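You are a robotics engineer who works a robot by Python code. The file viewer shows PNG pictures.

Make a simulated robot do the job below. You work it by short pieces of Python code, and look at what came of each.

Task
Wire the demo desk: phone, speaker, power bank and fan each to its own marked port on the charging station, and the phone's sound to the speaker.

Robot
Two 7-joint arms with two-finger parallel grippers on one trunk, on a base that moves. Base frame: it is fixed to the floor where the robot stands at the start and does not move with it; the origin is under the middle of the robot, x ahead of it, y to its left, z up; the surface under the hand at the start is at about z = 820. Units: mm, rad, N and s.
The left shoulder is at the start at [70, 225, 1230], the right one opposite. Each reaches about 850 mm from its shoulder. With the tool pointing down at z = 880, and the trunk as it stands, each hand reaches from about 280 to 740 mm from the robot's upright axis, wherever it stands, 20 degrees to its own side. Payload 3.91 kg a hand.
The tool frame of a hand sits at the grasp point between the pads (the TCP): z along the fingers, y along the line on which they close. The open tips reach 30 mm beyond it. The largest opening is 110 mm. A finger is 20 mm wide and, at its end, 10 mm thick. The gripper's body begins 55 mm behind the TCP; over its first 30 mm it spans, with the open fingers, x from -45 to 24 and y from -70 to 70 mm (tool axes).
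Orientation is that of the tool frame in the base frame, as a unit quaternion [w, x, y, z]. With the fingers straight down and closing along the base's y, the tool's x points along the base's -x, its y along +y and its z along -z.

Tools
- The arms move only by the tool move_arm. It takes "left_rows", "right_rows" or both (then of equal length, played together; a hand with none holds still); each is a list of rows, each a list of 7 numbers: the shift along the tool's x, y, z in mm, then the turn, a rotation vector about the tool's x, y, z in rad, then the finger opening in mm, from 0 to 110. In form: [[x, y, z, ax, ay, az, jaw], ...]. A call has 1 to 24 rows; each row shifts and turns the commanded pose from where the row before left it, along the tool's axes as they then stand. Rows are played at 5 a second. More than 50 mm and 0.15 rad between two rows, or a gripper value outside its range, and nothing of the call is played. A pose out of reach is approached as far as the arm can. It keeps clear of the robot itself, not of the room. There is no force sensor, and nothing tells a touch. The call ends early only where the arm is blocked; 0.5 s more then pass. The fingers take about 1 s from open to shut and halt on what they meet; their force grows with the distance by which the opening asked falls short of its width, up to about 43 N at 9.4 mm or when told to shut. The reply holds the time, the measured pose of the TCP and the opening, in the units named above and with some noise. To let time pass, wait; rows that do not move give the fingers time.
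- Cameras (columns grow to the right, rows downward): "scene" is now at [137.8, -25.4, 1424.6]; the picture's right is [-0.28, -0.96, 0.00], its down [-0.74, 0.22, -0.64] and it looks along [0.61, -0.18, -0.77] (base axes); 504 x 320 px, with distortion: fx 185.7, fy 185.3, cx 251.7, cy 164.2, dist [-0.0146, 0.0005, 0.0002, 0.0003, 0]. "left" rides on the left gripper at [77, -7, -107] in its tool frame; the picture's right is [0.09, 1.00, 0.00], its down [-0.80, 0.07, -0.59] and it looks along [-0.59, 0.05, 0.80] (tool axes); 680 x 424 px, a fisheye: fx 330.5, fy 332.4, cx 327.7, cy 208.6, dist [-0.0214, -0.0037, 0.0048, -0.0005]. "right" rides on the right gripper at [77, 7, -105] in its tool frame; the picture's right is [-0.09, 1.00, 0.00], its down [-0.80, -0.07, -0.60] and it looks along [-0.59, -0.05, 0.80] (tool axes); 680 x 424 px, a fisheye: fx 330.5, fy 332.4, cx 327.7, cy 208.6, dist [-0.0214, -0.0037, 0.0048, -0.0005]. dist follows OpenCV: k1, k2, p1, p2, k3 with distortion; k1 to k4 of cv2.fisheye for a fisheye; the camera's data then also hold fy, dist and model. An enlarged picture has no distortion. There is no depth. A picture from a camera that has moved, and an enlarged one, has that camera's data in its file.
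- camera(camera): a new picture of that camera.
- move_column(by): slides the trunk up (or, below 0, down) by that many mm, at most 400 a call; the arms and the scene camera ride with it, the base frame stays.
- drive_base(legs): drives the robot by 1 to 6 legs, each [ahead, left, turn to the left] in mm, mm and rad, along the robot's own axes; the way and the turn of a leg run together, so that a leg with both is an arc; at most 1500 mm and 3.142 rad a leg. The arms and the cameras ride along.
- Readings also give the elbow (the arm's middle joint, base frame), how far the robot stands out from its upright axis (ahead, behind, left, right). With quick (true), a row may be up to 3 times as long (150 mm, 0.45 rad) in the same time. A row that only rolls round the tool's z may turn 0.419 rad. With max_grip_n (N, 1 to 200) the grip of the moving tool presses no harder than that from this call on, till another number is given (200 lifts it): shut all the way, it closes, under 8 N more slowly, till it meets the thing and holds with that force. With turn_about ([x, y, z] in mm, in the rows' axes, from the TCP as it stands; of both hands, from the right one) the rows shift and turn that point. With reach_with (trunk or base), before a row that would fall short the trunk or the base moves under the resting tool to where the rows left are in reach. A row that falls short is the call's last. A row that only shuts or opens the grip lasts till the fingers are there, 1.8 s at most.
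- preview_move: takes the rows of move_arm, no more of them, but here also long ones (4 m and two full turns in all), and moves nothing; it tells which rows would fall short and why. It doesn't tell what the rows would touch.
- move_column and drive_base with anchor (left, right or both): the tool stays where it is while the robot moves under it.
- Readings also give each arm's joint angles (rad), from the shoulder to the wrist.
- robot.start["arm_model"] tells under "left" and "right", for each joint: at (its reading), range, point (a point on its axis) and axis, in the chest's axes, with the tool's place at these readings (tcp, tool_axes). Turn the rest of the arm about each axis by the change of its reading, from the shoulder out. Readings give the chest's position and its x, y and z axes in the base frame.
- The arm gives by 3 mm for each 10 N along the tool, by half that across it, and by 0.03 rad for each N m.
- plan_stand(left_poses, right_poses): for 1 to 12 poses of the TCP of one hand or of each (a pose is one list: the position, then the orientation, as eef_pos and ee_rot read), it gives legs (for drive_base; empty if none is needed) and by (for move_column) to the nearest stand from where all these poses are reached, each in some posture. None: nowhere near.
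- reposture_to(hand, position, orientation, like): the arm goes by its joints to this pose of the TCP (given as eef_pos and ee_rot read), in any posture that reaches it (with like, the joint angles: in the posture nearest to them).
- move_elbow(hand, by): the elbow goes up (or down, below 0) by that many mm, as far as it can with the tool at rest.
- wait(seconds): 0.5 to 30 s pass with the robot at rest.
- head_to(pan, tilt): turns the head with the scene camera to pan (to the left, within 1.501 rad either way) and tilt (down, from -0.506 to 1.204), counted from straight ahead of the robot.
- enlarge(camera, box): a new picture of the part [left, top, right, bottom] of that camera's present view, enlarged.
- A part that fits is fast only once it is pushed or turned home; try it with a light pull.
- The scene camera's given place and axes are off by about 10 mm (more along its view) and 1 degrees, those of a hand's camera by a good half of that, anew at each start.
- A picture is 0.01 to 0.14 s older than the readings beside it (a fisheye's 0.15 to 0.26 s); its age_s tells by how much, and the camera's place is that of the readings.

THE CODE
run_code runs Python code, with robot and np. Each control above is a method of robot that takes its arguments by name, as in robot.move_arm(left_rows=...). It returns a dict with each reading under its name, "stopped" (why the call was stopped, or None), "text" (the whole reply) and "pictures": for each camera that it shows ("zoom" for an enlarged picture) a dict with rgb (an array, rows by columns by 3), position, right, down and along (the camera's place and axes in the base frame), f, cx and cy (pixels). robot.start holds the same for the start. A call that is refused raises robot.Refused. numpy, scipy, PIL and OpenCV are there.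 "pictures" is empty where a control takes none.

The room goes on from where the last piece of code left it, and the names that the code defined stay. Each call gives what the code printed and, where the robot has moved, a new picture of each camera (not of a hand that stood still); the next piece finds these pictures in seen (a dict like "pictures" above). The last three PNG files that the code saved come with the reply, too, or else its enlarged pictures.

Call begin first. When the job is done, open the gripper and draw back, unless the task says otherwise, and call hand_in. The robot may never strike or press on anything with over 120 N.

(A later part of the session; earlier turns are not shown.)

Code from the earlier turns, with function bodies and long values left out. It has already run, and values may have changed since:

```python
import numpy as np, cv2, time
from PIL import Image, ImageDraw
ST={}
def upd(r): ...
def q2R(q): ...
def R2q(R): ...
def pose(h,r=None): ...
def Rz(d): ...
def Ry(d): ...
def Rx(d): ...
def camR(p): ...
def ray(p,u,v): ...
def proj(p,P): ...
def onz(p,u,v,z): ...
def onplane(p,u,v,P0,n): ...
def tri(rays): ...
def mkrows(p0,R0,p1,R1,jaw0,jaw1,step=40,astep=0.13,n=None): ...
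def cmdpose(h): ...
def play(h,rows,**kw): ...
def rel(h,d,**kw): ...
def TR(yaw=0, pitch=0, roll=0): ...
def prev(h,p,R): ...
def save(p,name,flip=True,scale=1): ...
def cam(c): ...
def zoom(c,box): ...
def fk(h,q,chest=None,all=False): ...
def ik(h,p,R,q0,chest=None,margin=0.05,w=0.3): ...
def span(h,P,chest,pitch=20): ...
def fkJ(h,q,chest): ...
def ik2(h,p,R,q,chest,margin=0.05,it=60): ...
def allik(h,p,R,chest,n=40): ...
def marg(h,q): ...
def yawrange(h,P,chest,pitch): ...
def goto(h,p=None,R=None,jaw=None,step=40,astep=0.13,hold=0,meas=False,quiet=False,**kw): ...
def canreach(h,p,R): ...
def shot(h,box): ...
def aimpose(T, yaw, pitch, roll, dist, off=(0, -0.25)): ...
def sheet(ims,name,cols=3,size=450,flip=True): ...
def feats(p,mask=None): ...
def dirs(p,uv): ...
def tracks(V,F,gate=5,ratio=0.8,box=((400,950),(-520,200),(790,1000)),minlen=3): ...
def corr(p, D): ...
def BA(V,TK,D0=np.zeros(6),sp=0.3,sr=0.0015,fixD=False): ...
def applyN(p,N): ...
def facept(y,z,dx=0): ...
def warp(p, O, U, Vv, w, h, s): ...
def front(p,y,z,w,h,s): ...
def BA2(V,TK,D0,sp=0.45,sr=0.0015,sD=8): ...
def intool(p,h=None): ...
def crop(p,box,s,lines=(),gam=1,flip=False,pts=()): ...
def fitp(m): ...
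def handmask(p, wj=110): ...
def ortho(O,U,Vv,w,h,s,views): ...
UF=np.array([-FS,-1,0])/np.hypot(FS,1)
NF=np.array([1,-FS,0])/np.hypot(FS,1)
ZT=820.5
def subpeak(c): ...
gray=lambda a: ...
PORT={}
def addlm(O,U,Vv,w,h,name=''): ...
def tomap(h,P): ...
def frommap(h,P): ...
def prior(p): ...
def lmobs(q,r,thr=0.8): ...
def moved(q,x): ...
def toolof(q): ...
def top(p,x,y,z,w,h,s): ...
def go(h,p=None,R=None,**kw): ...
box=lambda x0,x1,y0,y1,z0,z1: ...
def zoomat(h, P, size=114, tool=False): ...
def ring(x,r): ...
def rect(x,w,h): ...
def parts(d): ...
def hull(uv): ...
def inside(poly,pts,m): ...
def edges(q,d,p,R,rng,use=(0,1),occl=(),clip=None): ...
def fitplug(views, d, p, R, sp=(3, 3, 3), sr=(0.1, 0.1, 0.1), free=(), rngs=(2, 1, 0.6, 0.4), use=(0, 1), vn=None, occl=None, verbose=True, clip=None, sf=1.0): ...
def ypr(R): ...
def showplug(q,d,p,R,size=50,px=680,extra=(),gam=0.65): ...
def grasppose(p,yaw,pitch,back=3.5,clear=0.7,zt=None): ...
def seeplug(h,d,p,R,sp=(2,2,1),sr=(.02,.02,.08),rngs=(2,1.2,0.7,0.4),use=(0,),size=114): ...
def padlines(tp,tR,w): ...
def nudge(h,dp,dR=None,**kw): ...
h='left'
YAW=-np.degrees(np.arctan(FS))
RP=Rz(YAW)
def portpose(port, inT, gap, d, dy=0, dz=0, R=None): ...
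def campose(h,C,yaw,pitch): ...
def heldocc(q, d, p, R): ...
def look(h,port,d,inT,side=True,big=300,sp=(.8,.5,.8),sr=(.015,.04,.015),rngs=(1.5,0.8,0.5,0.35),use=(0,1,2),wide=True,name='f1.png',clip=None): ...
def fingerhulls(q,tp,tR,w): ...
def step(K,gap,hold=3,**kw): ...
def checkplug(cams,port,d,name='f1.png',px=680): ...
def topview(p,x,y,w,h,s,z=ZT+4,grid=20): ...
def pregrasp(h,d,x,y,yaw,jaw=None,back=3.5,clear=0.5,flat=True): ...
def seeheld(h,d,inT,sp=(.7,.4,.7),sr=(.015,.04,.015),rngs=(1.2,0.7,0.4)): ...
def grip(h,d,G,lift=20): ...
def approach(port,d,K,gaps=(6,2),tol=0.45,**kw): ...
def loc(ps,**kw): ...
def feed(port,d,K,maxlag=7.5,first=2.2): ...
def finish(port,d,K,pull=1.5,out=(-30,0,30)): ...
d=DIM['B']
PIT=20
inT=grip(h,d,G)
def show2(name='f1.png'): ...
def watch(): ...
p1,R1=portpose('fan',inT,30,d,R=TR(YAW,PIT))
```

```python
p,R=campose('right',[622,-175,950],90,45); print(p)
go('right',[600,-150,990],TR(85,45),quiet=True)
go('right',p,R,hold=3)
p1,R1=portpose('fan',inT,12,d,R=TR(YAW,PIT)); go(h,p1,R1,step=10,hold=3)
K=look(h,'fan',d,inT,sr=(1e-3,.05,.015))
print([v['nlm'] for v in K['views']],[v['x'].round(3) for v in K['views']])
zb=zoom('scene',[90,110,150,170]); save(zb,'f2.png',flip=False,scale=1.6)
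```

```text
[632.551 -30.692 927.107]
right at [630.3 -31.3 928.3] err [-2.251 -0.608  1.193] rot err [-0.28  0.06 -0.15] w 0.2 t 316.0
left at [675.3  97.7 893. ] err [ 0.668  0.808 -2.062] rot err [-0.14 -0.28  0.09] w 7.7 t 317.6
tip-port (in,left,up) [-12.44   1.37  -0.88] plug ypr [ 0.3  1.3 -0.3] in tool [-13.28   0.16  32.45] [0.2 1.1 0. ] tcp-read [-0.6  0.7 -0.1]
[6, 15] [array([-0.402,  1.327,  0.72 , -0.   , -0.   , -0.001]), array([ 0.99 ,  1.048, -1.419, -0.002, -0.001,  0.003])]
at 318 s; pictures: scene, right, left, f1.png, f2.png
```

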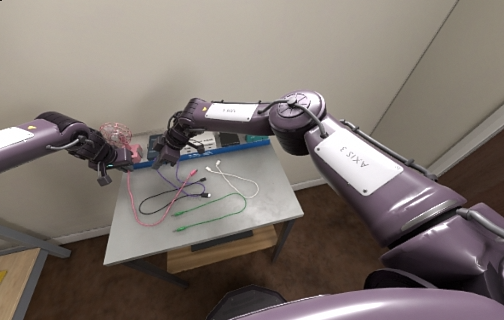

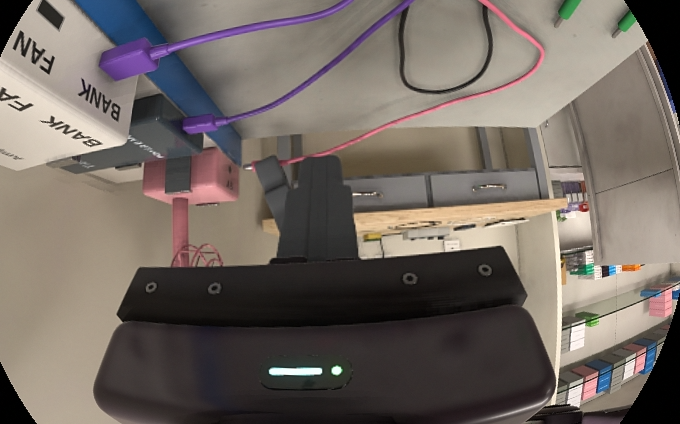

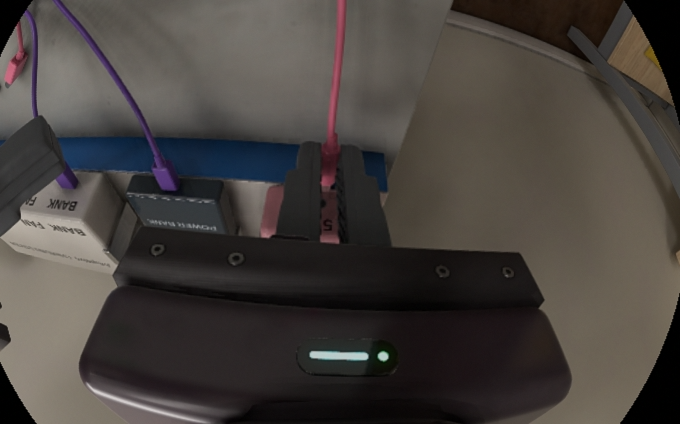

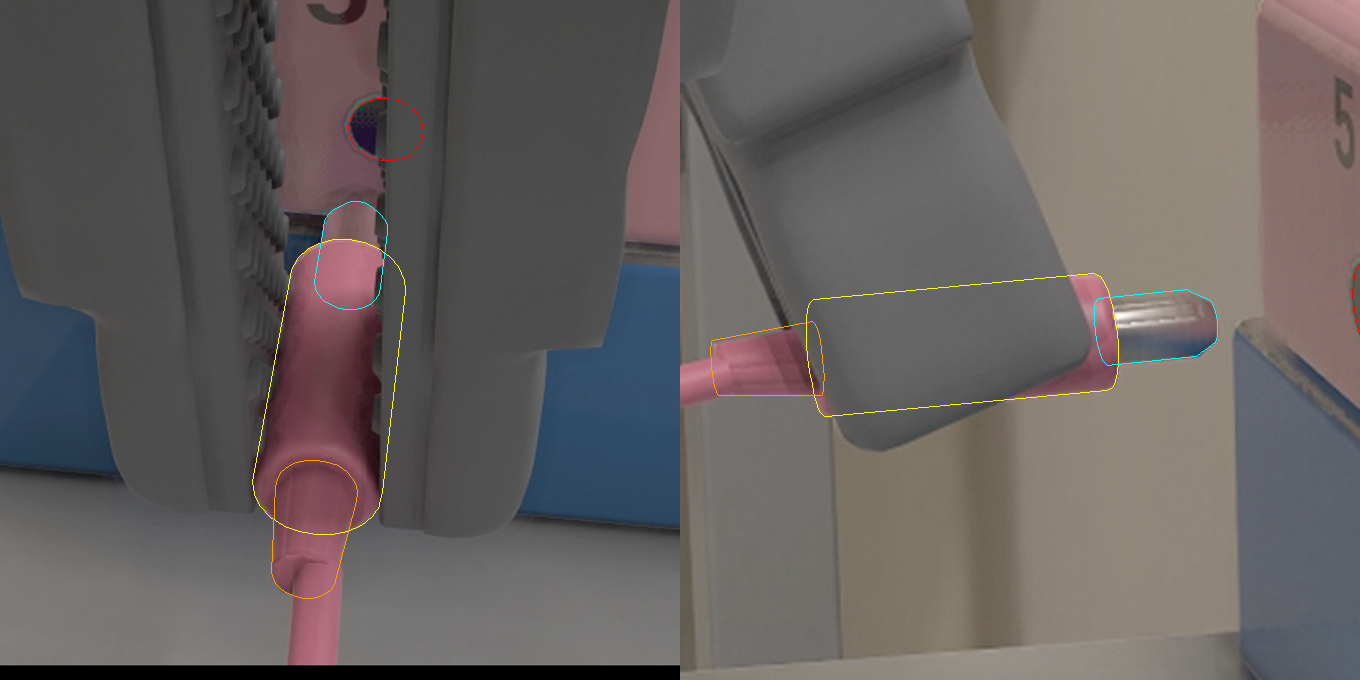

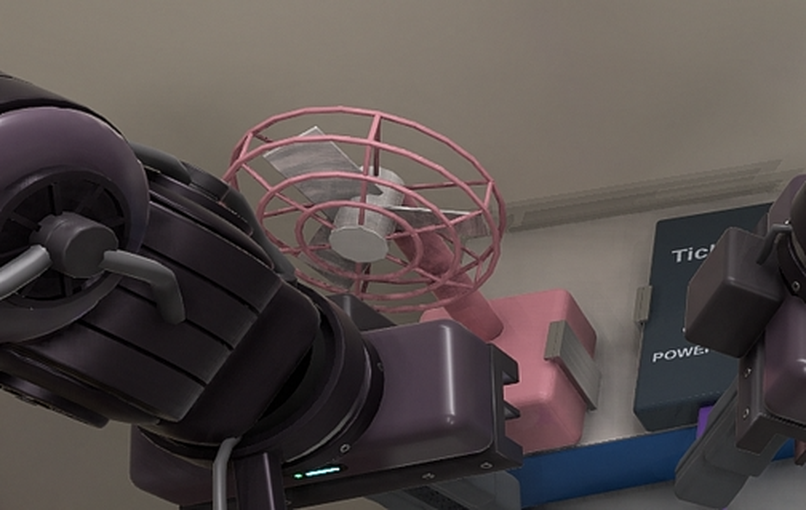

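```python
K=approach('fan',d,K,sr=(1e-3,.04,.015))
print([v['nlm'] for v in K['views']])
```

```text
step [ 6.41 -1.51  0.88]
tip-port (in,left,up) [-7.45 -0.93  1.41] plug ypr [ 0.2  1.4 -0.2] in tool [-13.39   0.14  32.73] [0.2 1.2 0. ] tcp-read [-0.9 -1.5 -0.5]
step [ 5.47  0.81 -1.41]
tip-port (in,left,up) [-1.62 -0.26 -0.65] plug ypr [ 0.3  1.2 -0.2] in tool [-13.21   0.12  32.43] [0.2 1.1 0. ] tcp-read [-0.9  0.3 -0.2]
step [0.01 0.26 0.65]
tip-port (in,left,up) [-1.47 -0.98  0.44] plug ypr [ 0.3  1.2 -0.2] in tool [-13.2    0.12  32.42] [0.3 1.  0. ] tcp-read [-0.1 -0.4  0.7]
step [ 0.02  0.98 -0.44]
tip-port (in,left,up) [-2.04 -0.46  0.19] plug ypr [ 0.3  1.3 -0.2] in tool [-13.23   0.12  32.47] [0.2 1.1 0. ] tcp-read [-0.7  0.3 -0.3]
step [ 0.05  0.46 -0.19]
tip-port (in,left,up) [-1.44  0.88 -0.11] plug ypr [ 0.2  1.3 -0.2] in tool [-13.24   0.11  32.48] [0.2 1.1 0. ] tcp-read [-0.1 -0.4  0. ]
step [-0.02 -0.88  0.11]
tip-port (in,left,up) [-1.53 -0.25  0.67] plug ypr [ 0.2  1.2 -0.2] in tool [-13.02   0.1   32.15] [0.2 1.1 0. ] tcp-read [-0.5 -0.2 -0.3]
[5, 11]
at 323 s; pictures: scene, left, f1.png
```

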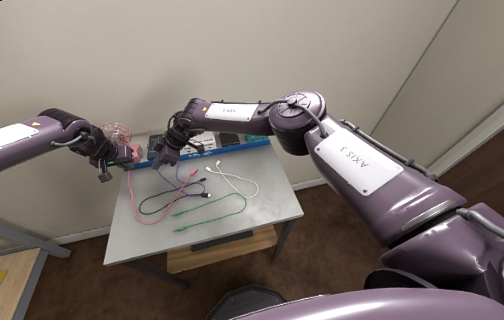

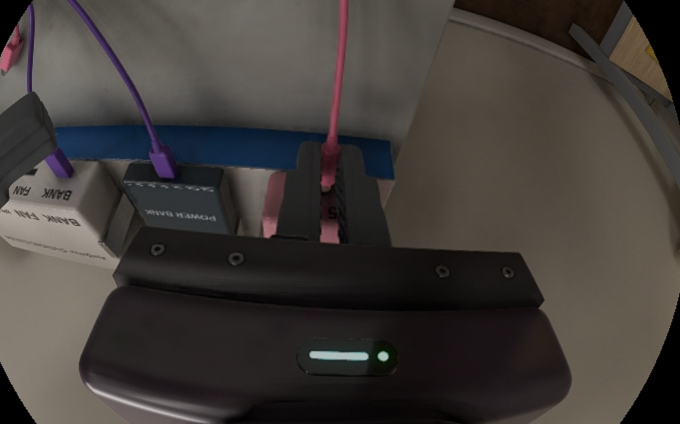

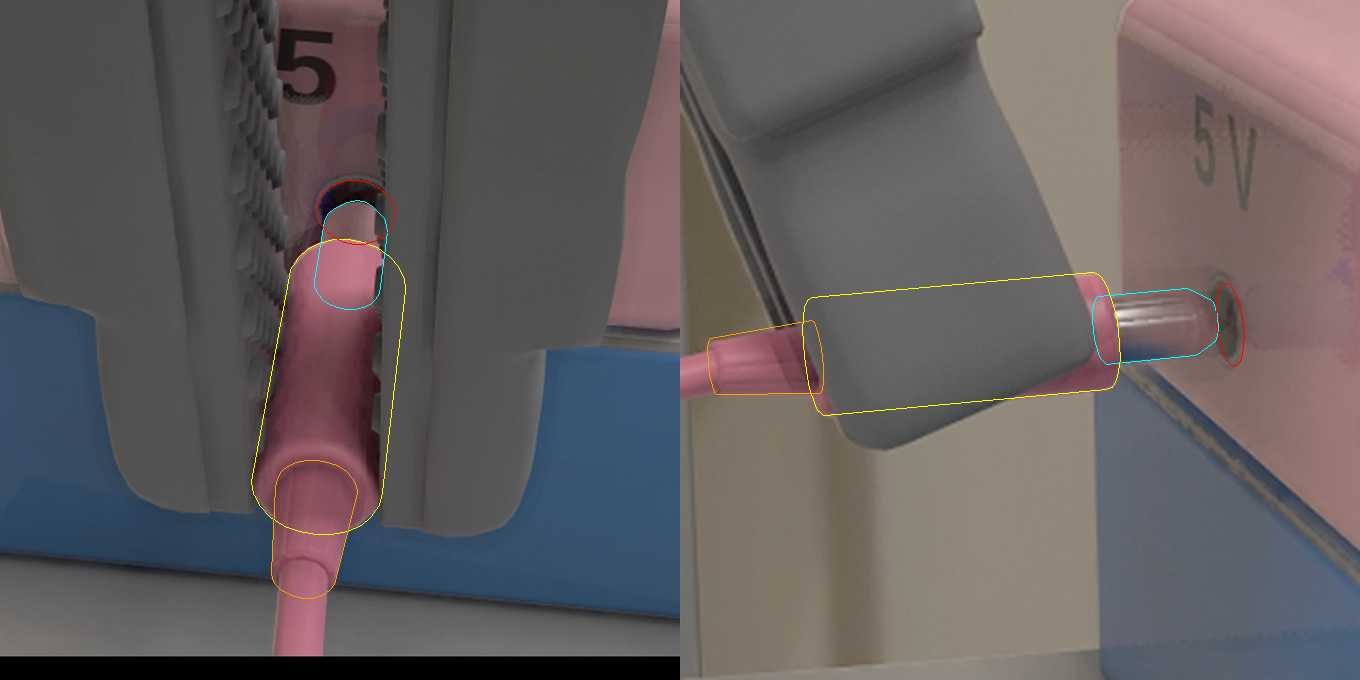

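```python
_look=look
def look(h,port,d,inT,**kw):
    if d.get('round'): kw.setdefault('sr',(1e-3,.04,.015))
    return _look(h,port,d,inT,**kw)
K['err'][2]-=0.3
K=feed('fan',d,K)
```

```text
step [ 3.74  0.17 -0.37]
tip-port (in,left,up) [ 0.43 -0.1   0.59] plug ypr [ 0.2  1.1 -0.3] in tool [-13.07   0.08  32.14] [0.2 0.9 0. ] tcp-read [-1.8 -0.1  0.2]
  lag 1.77
not entered
at 324 s; pictures: scene, f1.png
```

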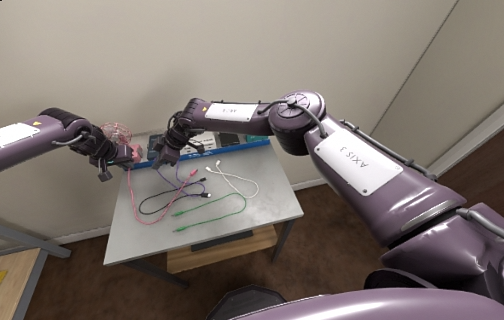

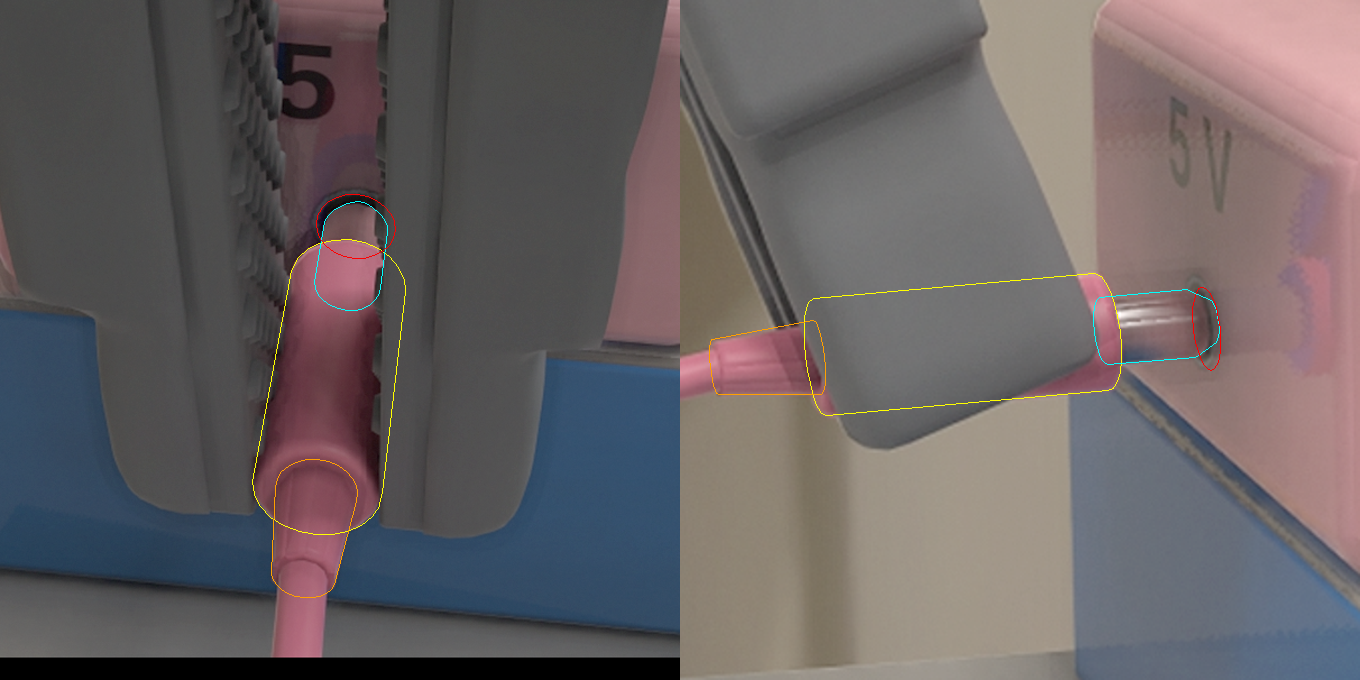

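```python
def push(port,d,K,maxlag=8,n=8,**kw):
    lag=K['lag']
    for i in range(n):
        x=K['err'][0]; a=min(3.5,max(2,d['l']-x+1)); nudge(h,NF*a,step=1.5,hold=2,quiet=True); K=look(h,port,d,K['inT'],clip=0.3,**kw)
        lag+=a-(K['err'][0]-x); print('  lag',round(lag,2))
        if lag>maxlag or (K['err'][0]-x<0.4 and x>d['l']-0.8 and lag>4): break
    K['lag']=lag; return K
K=push('fan',d,K,maxlag=6.5)
```

```text
tip-port (in,left,up) [ 2.56 -0.08  0.57] plug ypr [ 0.2  3.2 -0.3] in tool [-13.18   0.12  31.74] [0.3 3.5 0. ] tcp-read [-0.6  0.2 -0.2]
  lag 3.14
tip-port (in,left,up) [3.99 0.02 0.67] plug ypr [ 0.2  3.2 -0.3] in tool [-13.28   0.15  31.83] [ 0.3  3.7 -0. ] tcp-read [-1.  -1.2 -0.5]
  lag 5.21
tip-port (in,left,up) [ 5.13 -0.09  0.7 ] plug ypr [ 0.1  6.2 -0.4] in tool [-12.93   0.16  30.62] [ 0.4  7.  -0. ] tcp-read [-1.4 -0.1  0.8]
  lag 7.57
at 328 s; pictures: scene, left, f1.png
```

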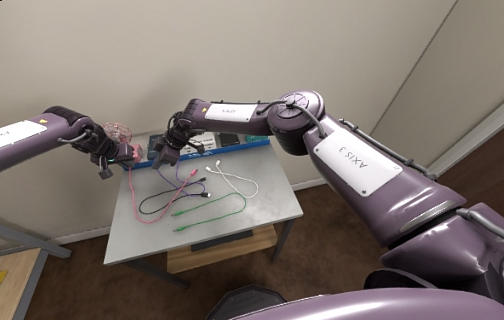

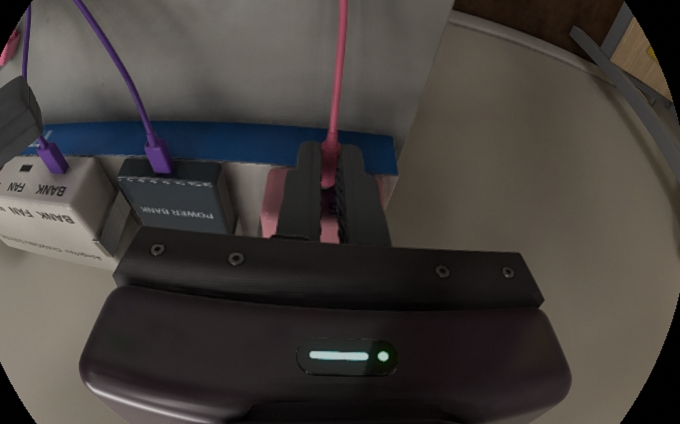

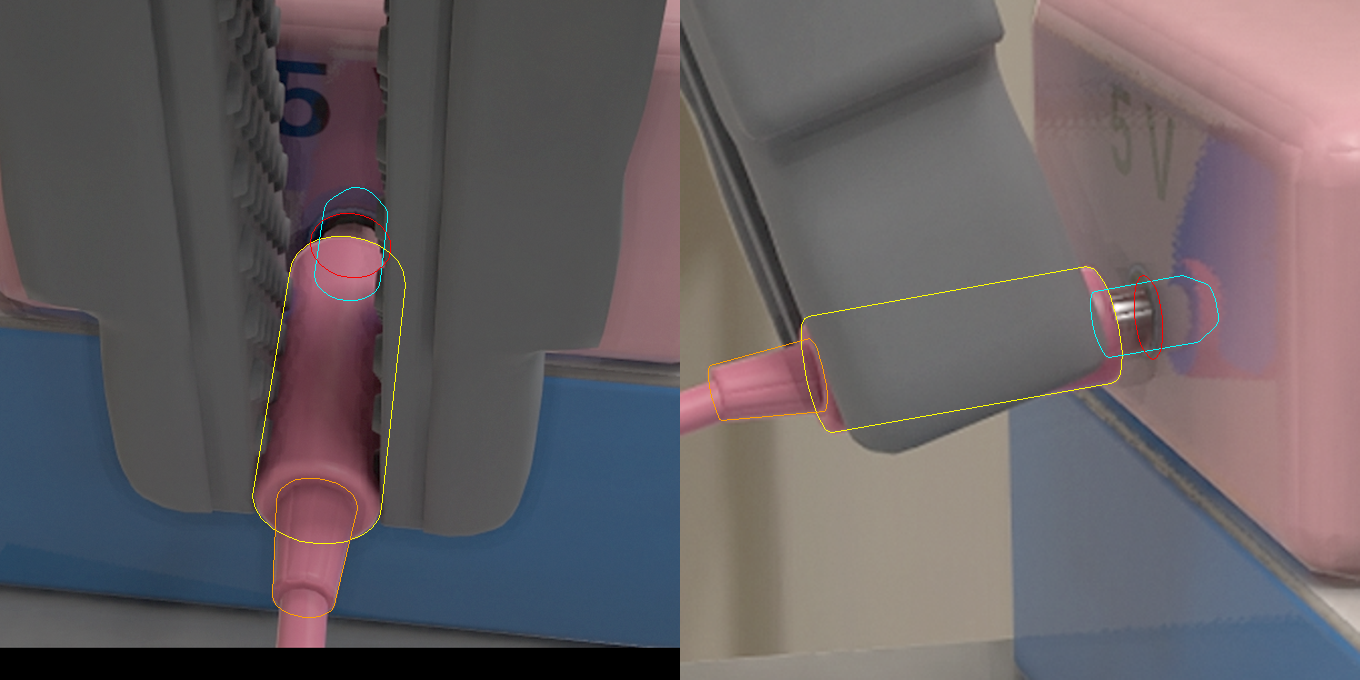

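```python
def adj(port,d,K,fw=0,left=0,up=0,**kw):
    x=K['err'][0]; lag=K['lag']; nudge(h,NF*fw-UF*left+[0,0,up],step=1.5,hold=2); K=look(h,port,d,K['inT'],clip=0.3,**kw); K['lag']=lag+fw-(K['err'][0]-x); print('  lag',round(K['lag'],2)); return K
K=adj('fan',d,K,fw=-0.5,up=2.5,sr=(1e-3,.08,.015))
```

```text
left at [695.4  96.8 891.9] err [-4.903 -0.15  -4.902] rot err [-0.29  1.12 -0.29] w 7.7 t 328.5
tip-port (in,left,up) [ 6.22 -0.08  0.83] plug ypr [ 0.1  6.3 -0.3] in tool [-12.95   0.11  30.62] [0.3 7.4 0. ] tcp-read [-0.5 -0.1  0.8]
  lag 5.98
at 329 s; pictures: scene, f1.png
```

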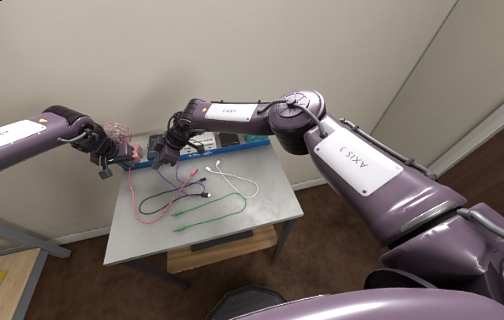

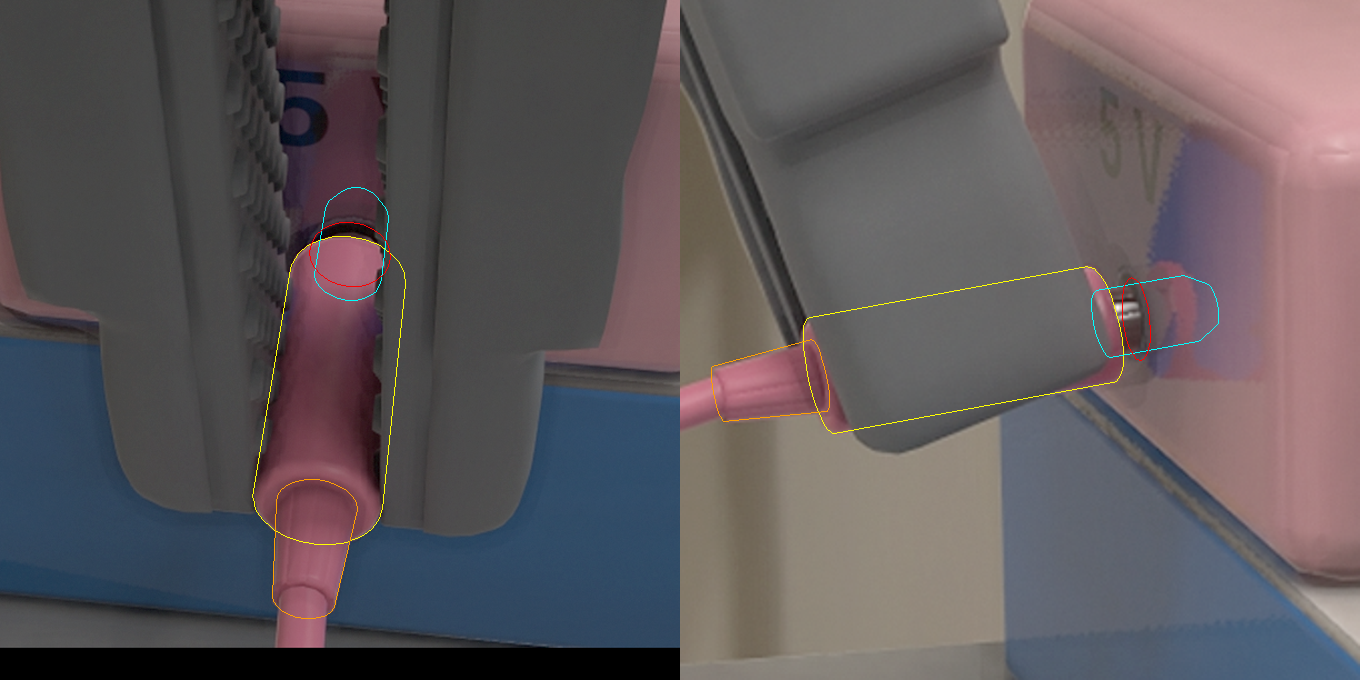

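```python
nudge(h,-NF*5.5+[0,0,-2.0],step=2,hold=2)
go(h,jaw=15,hold=3)
K=look(h,'fan',d,(K['inT'][0],TR(0,PIT+3).T),clip=0.3,sr=(1e-3,.1,.03),sp=(1.5,1.5,1.5),rngs=(2.5,1.5,0.8,0.5,0.35))
```

```text
left at [695.   96.7 891.7] err [ 0.196 -0.373 -3.102] rot err [-0.34  0.08 -0.06] w 7.7 t 329.6
left at [694.5  97.9 895.1] err [-0.304  0.827  0.298] rot err [-0.34  0.08 -0.06] w 14.8 t 330.8
tip-port (in,left,up) [ 6.48 -0.18 -1.72] plug ypr [-0.6 -5.9 -0.4] in tool [-12.06  -0.18  33.12] [-0.6 -5.7 -0. ] tcp-read [ 0.3 -1.  -0.7]
at 331 s; pictures: scene, left, f1.png
```

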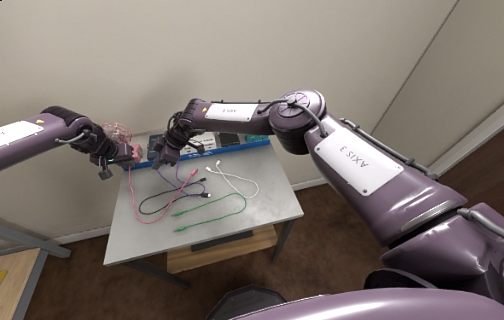

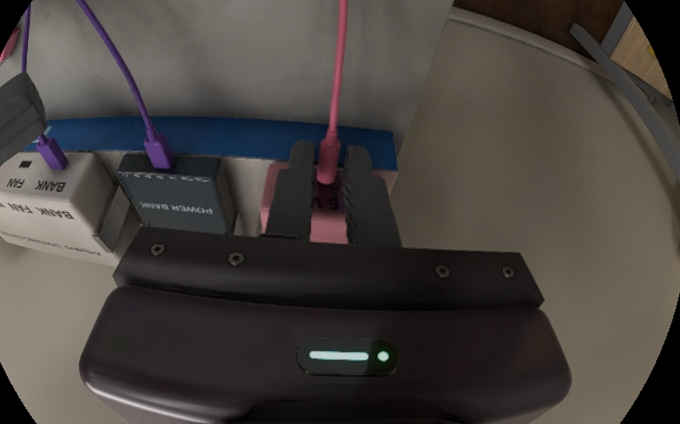

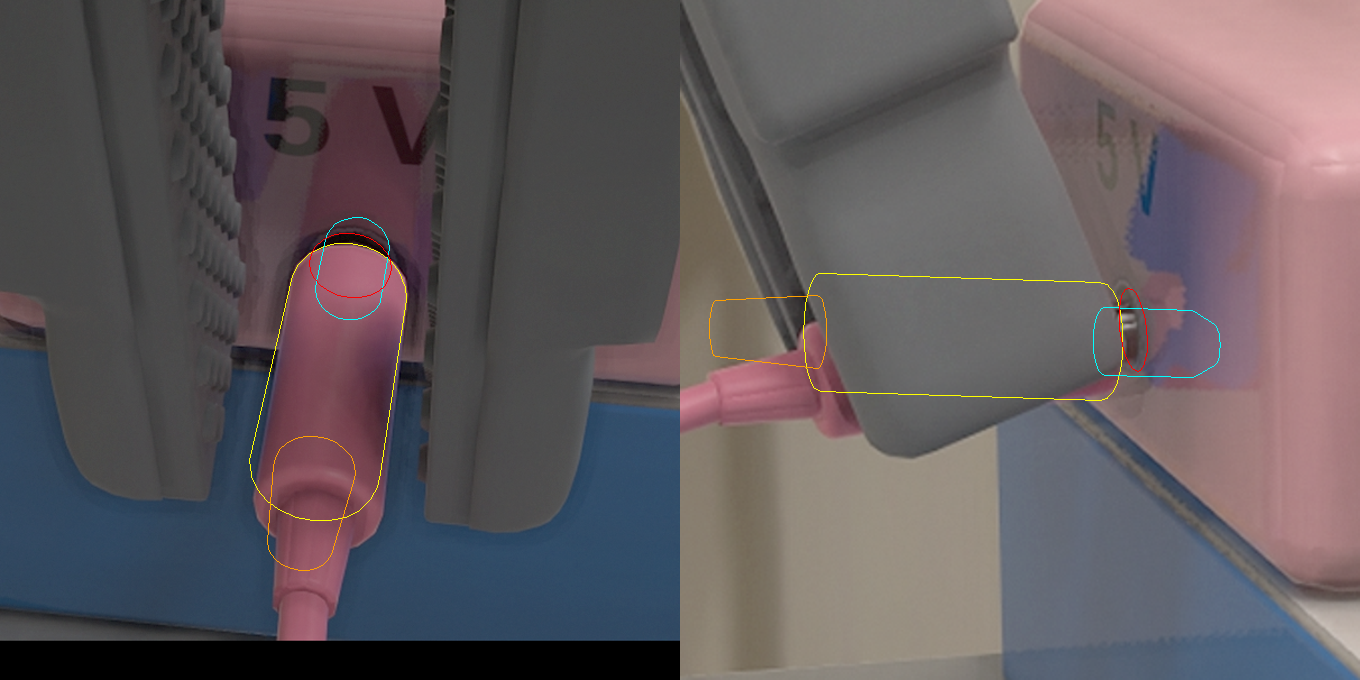

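```python
tp,tR=K['tp'],K['tR']; p0=PORT['fan']-NF*2.7+[0,0,-0.3]; R0=RP@Ry(-5.5)
K=look(h,'fan',d,(tR.T@(p0-tp),tR.T@R0),clip=0.3,sr=(1e-3,.04,.02),sp=(.7,.5,.5),rngs=(1,0.6,0.35),name='f2.png')
tilt=ypr(K['R'])[1]; Rw=Ry(0)
want=(np.array([-14.3,0.15,32.8]),TR(0,PIT).T)   # plug in the tool, as at the first grip
tRw=RP@Ry(-tilt)@want[1].T; tpw=K['p']-tRw@want[0]
print('tilt',tilt,'move',tpw-K['tp'])
nudge(h,tpw-K['tp'],tRw@K['tR'].T,step=3,hold=2)
K=look(h,'fan',d,want,clip=0.3,sr=(1e-3,.03,.02),sp=(1,1,1),rngs=(1.5,0.8,0.5,0.35))
```

```text
tip-port (in,left,up) [ 6.37 -0.12  0.89] plug ypr [ 0.1  5.7 -0. ] in tool [-12.21  -0.23  32.35] [0.1 5.9 0.3] tcp-read [ 0.3 -1.  -0.7]
tilt 5.677076169220629 move [-4.682 -0.424 -2.952]
left at [689.8  96.5 891.1] err [-0.322 -0.148 -0.751] rot err [-0.36 -0.08 -0.06] w 14.8 t 331.8
tip-port (in,left,up) [ 6.28 -0.09  0.86] plug ypr [0.1 5.6 0. ] in tool [-15.6   -0.03  32.98] [ 0.1 -0.4  0. ] tcp-read [-1.1  0.2 -0.2]
at 332 s; pictures: scene, left, f2.png, f1.png
```

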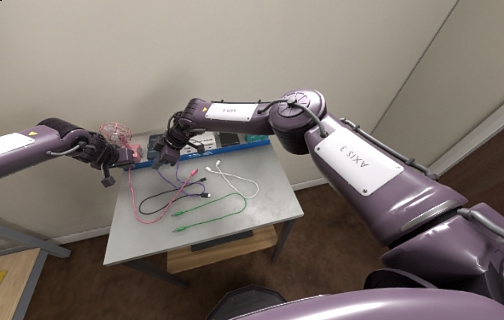

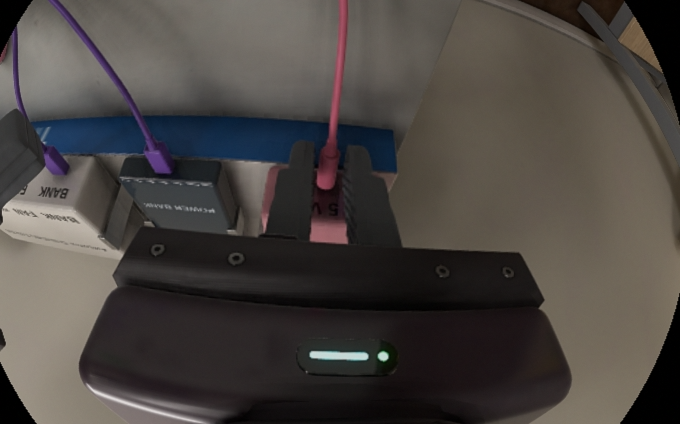

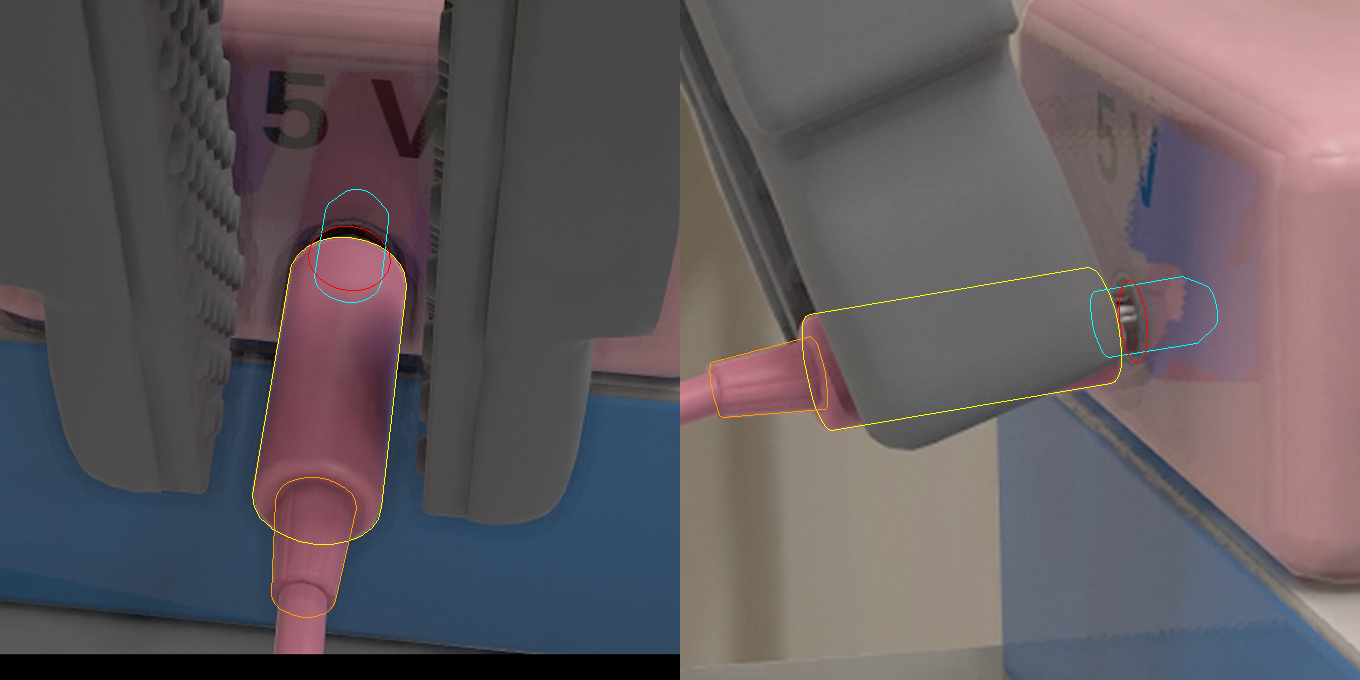

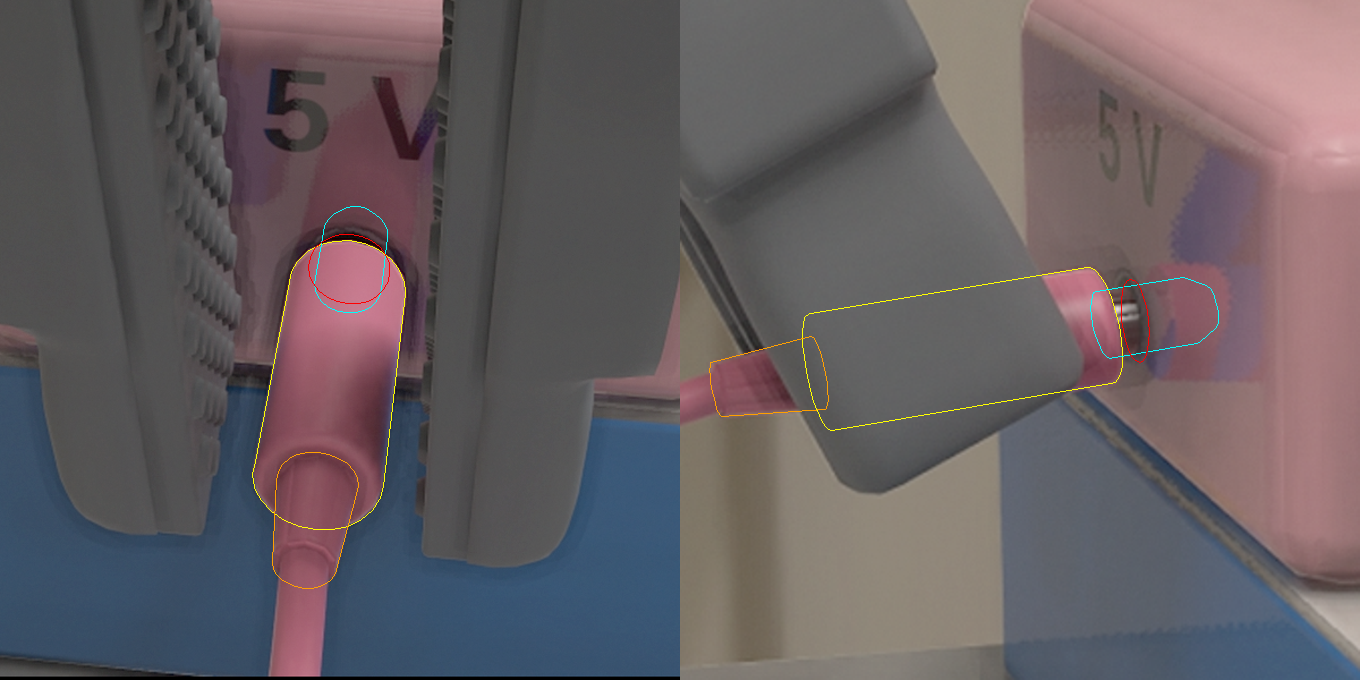

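```python
go(h,jaw=0,hold=2)
c=K['p']+K['R'][:,0]*4; dR=RP@Ry(5.4)@RP.T
nudge(h,dR@(K['tp']-c)+c-K['tp'],dR,step=1,astep=0.03,hold=2)
K=look(h,'fan',d,K['inT'],clip=0.3,name=None); K['lag']=0
def push(port,d,K,maxlag=8,n=8,**kw):
    lag=K['lag']; kz=np.tan(np.radians(PIT))*0.9; comp=K.get('comp',0)
    for i in range(n):
        x=K['err'][0]; a=min(3.0,max(2,d['l']-x+1)); want=kz*min(lag+a*0.7,maxlag); up=want-comp; comp=want
        nudge(h,NF*a+[0,0,up],step=1.5,hold=2,quiet=True); K=look(h,port,d,K['inT'],clip=0.3,**kw)
        lag+=a-(K['err'][0]-x); print('  lag',round(lag,2),'arm err',(pose(h)[0]-cmdpose(h)[0]).round(1))
        if lag>maxlag or (K['err'][0]-x<0.4 and x>d['l']-0.8 and lag>4) or abs(ypr(K['R'])[1])>4.5: break
    K['lag']=lag; K['comp']=comp; return K
K=push('fan',d,K,maxlag=7.5)
```

```text
left at [688.9  96.7 891.1] err [-1.222  0.052 -0.751] rot err [-0.34 -0.08 -0.17] w 8.0 t 332.9
left at [691.6  96.7 894.4] err [-0.777  0.102 -0.404] rot err [-0.02 -0.09  0.28] w 8.0 t 334.2
tip-port (in,left,up) [ 6.13 -0.09  0.62] plug ypr [0.4 0.1 0.2] in tool [-14.81   0.11  32.94] [ 0.2 -0.5  0. ] tcp-read [-0.1 -0.5 -0. ]
tip-port (in,left,up) [6.29 0.03 0.53] plug ypr [ 0.3 -0.2  0.1] in tool [-14.96   0.15  33.28] [ 0.3 -0.4  0. ] tcp-read [-0.2 -0.4  0.2]
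  lag 2.84 arm err [-3.6  0.4 -0.9]
tip-port (in,left,up) [ 7.46 -0.06  0.56] plug ypr [ 0.4 -0.9  0.1] in tool [-14.65   0.16  32.8 ] [ 0.3 -0.6  0. ] tcp-read [-0.2 -0.9  0.5]
  lag 4.67 arm err [-4.8  0.7 -2.1]
tip-port (in,left,up) [ 9.05 -0.01  0.52] plug ypr [ 0.3 -0.8  0. ] in tool [-14.79   0.18  32.86] [ 0.4 -0.3  0. ] tcp-read [ 0.1 -0.9 -0.8]
  lag 5.62 arm err [-6.   0.9 -1.3]
tip-port (in,left,up) [ 9.02 -0.01  0.45] plug ypr [ 0.5 -1.2  0.1] in tool [-14.84   0.2   32.97] [ 0.4 -0.2  0. ] tcp-read [-0.2 -0.9 -0.6]
  lag 7.65 arm err [-7.7  0.8 -1.4]
at 338 s; pictures: scene, left, f1.png
```

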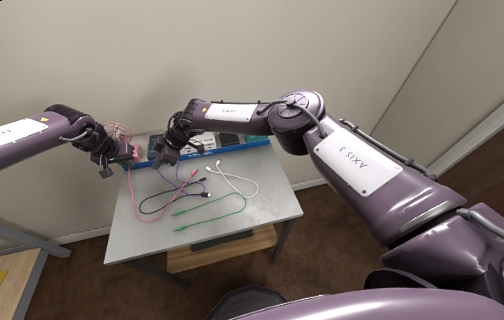

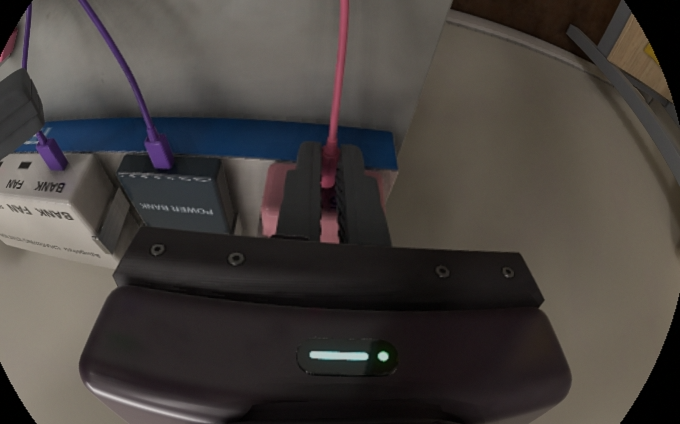

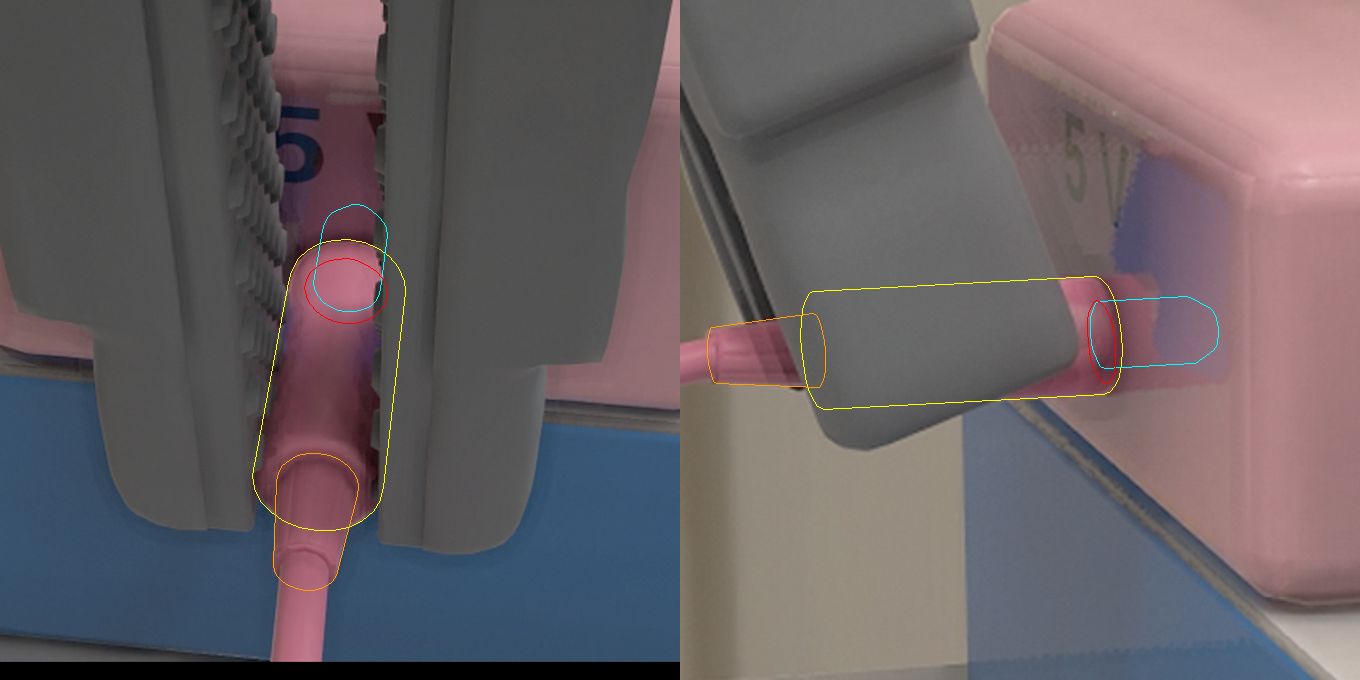

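```python
def finish(port,d,K,pull=1.5,out=(-30,0,30),first=(-10,0,22)):
    x=K['err'][0]
    nudge(h,-NF*(K['lag']+pull)-[0,0,K.get('comp',0)],step=2,hold=2); K2=look(h,port,d,K['inT'],clip=0.3,name=None)
    print('came out by',round(x-K2['err'][0],2))
    if x-K2['err'][0]>0.5: print('NOT HOLDING'); return K2
    nudge(h,NF*(pull+0.5),step=2,hold=1,quiet=True)
    go(h,jaw=d['W']+11,hold=3,quiet=True)
    nudge(h,list(first),step=10,quiet=True); nudge(h,list(out),step=25,hold=1)
    return checkplug([h,'right' if h=='left' else 'left'],port,d)
vs=finish('fan',d,K)
```

```text
left at [694.4  96.3 894.6] err [ 0.635 -0.267 -0.204] rot err [-0.22  0.13  0.13] w 8.0 t 339.8
tip-port (in,left,up) [ 9.2  -0.03  0.61] plug ypr [ 0.4  0.2 -0. ] in tool [-14.7    0.22  32.58] [ 0.5 -0.1  0. ] tcp-read [ 0.5  0.  -0.5]
came out by -0.19
left at [655.1  99.3 947.5] err [-0.665  2.778  0.696] rot err [-0.31  0.02 -0.01] w 20.7 t 343.9
fan body front to face (in,left,up) [ 0.11 -0.02  0.33] ypr [0.1 0.5 0.7]
at 344 s; pictures: scene, left, f1.png
```

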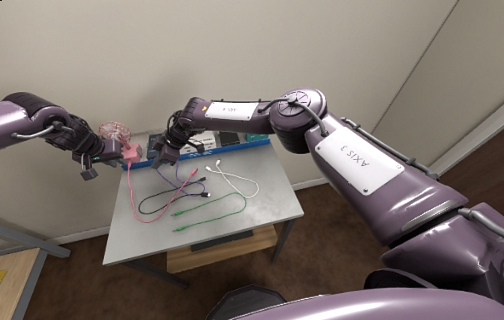

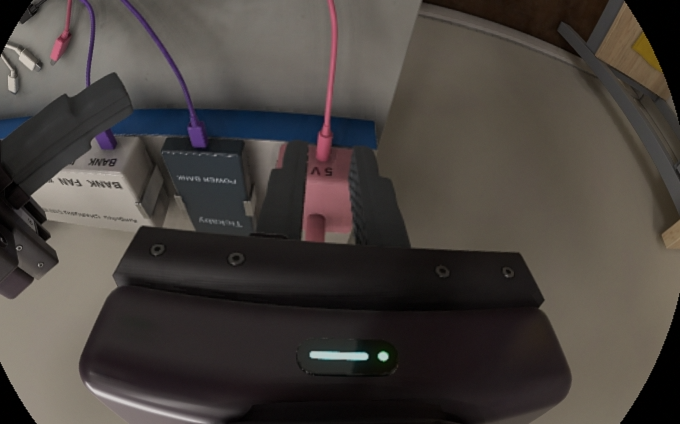

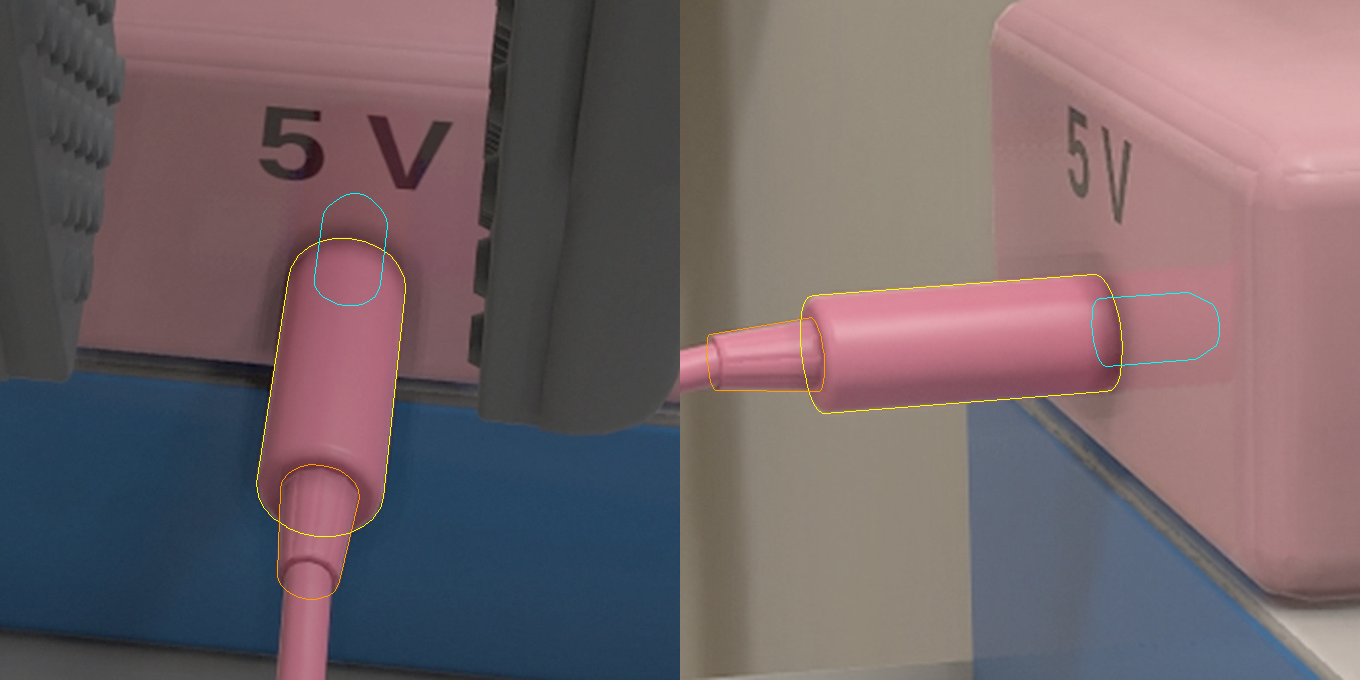

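```python
PIT=12
go('right',[600,-200,990],TR(85,45),quiet=True)
go('right',[560,-380,980],TR(70,40),quiet=True)
go(h,[620,20,960],TR(-15,15),quiet=True)
go(h,[625,-125,915],TR(-45,PIT),jaw=40,hold=2); print(ST['left_joint angles'])
z=prior(zoomat(h,[635,-140,828],size=220)); Image.fromarray(topview(z,630,-150,140,140,6,z=ZT+10)).save('f1.png')
s=zoomat('right',[635,-140,828]); save(s,'f2.png')
```

```text
left at [ 623.3 -124.2  915.5] err [-1.7  0.8  0.5] rot err [-0.18 -0.09  0.21] w 39.8 t 351.5
[1.773, 0.281, -2.131, 1.26, -0.925, 0.281, 1.85]
at 351 s; pictures: scene, right, left, f1.png, f2.png
```

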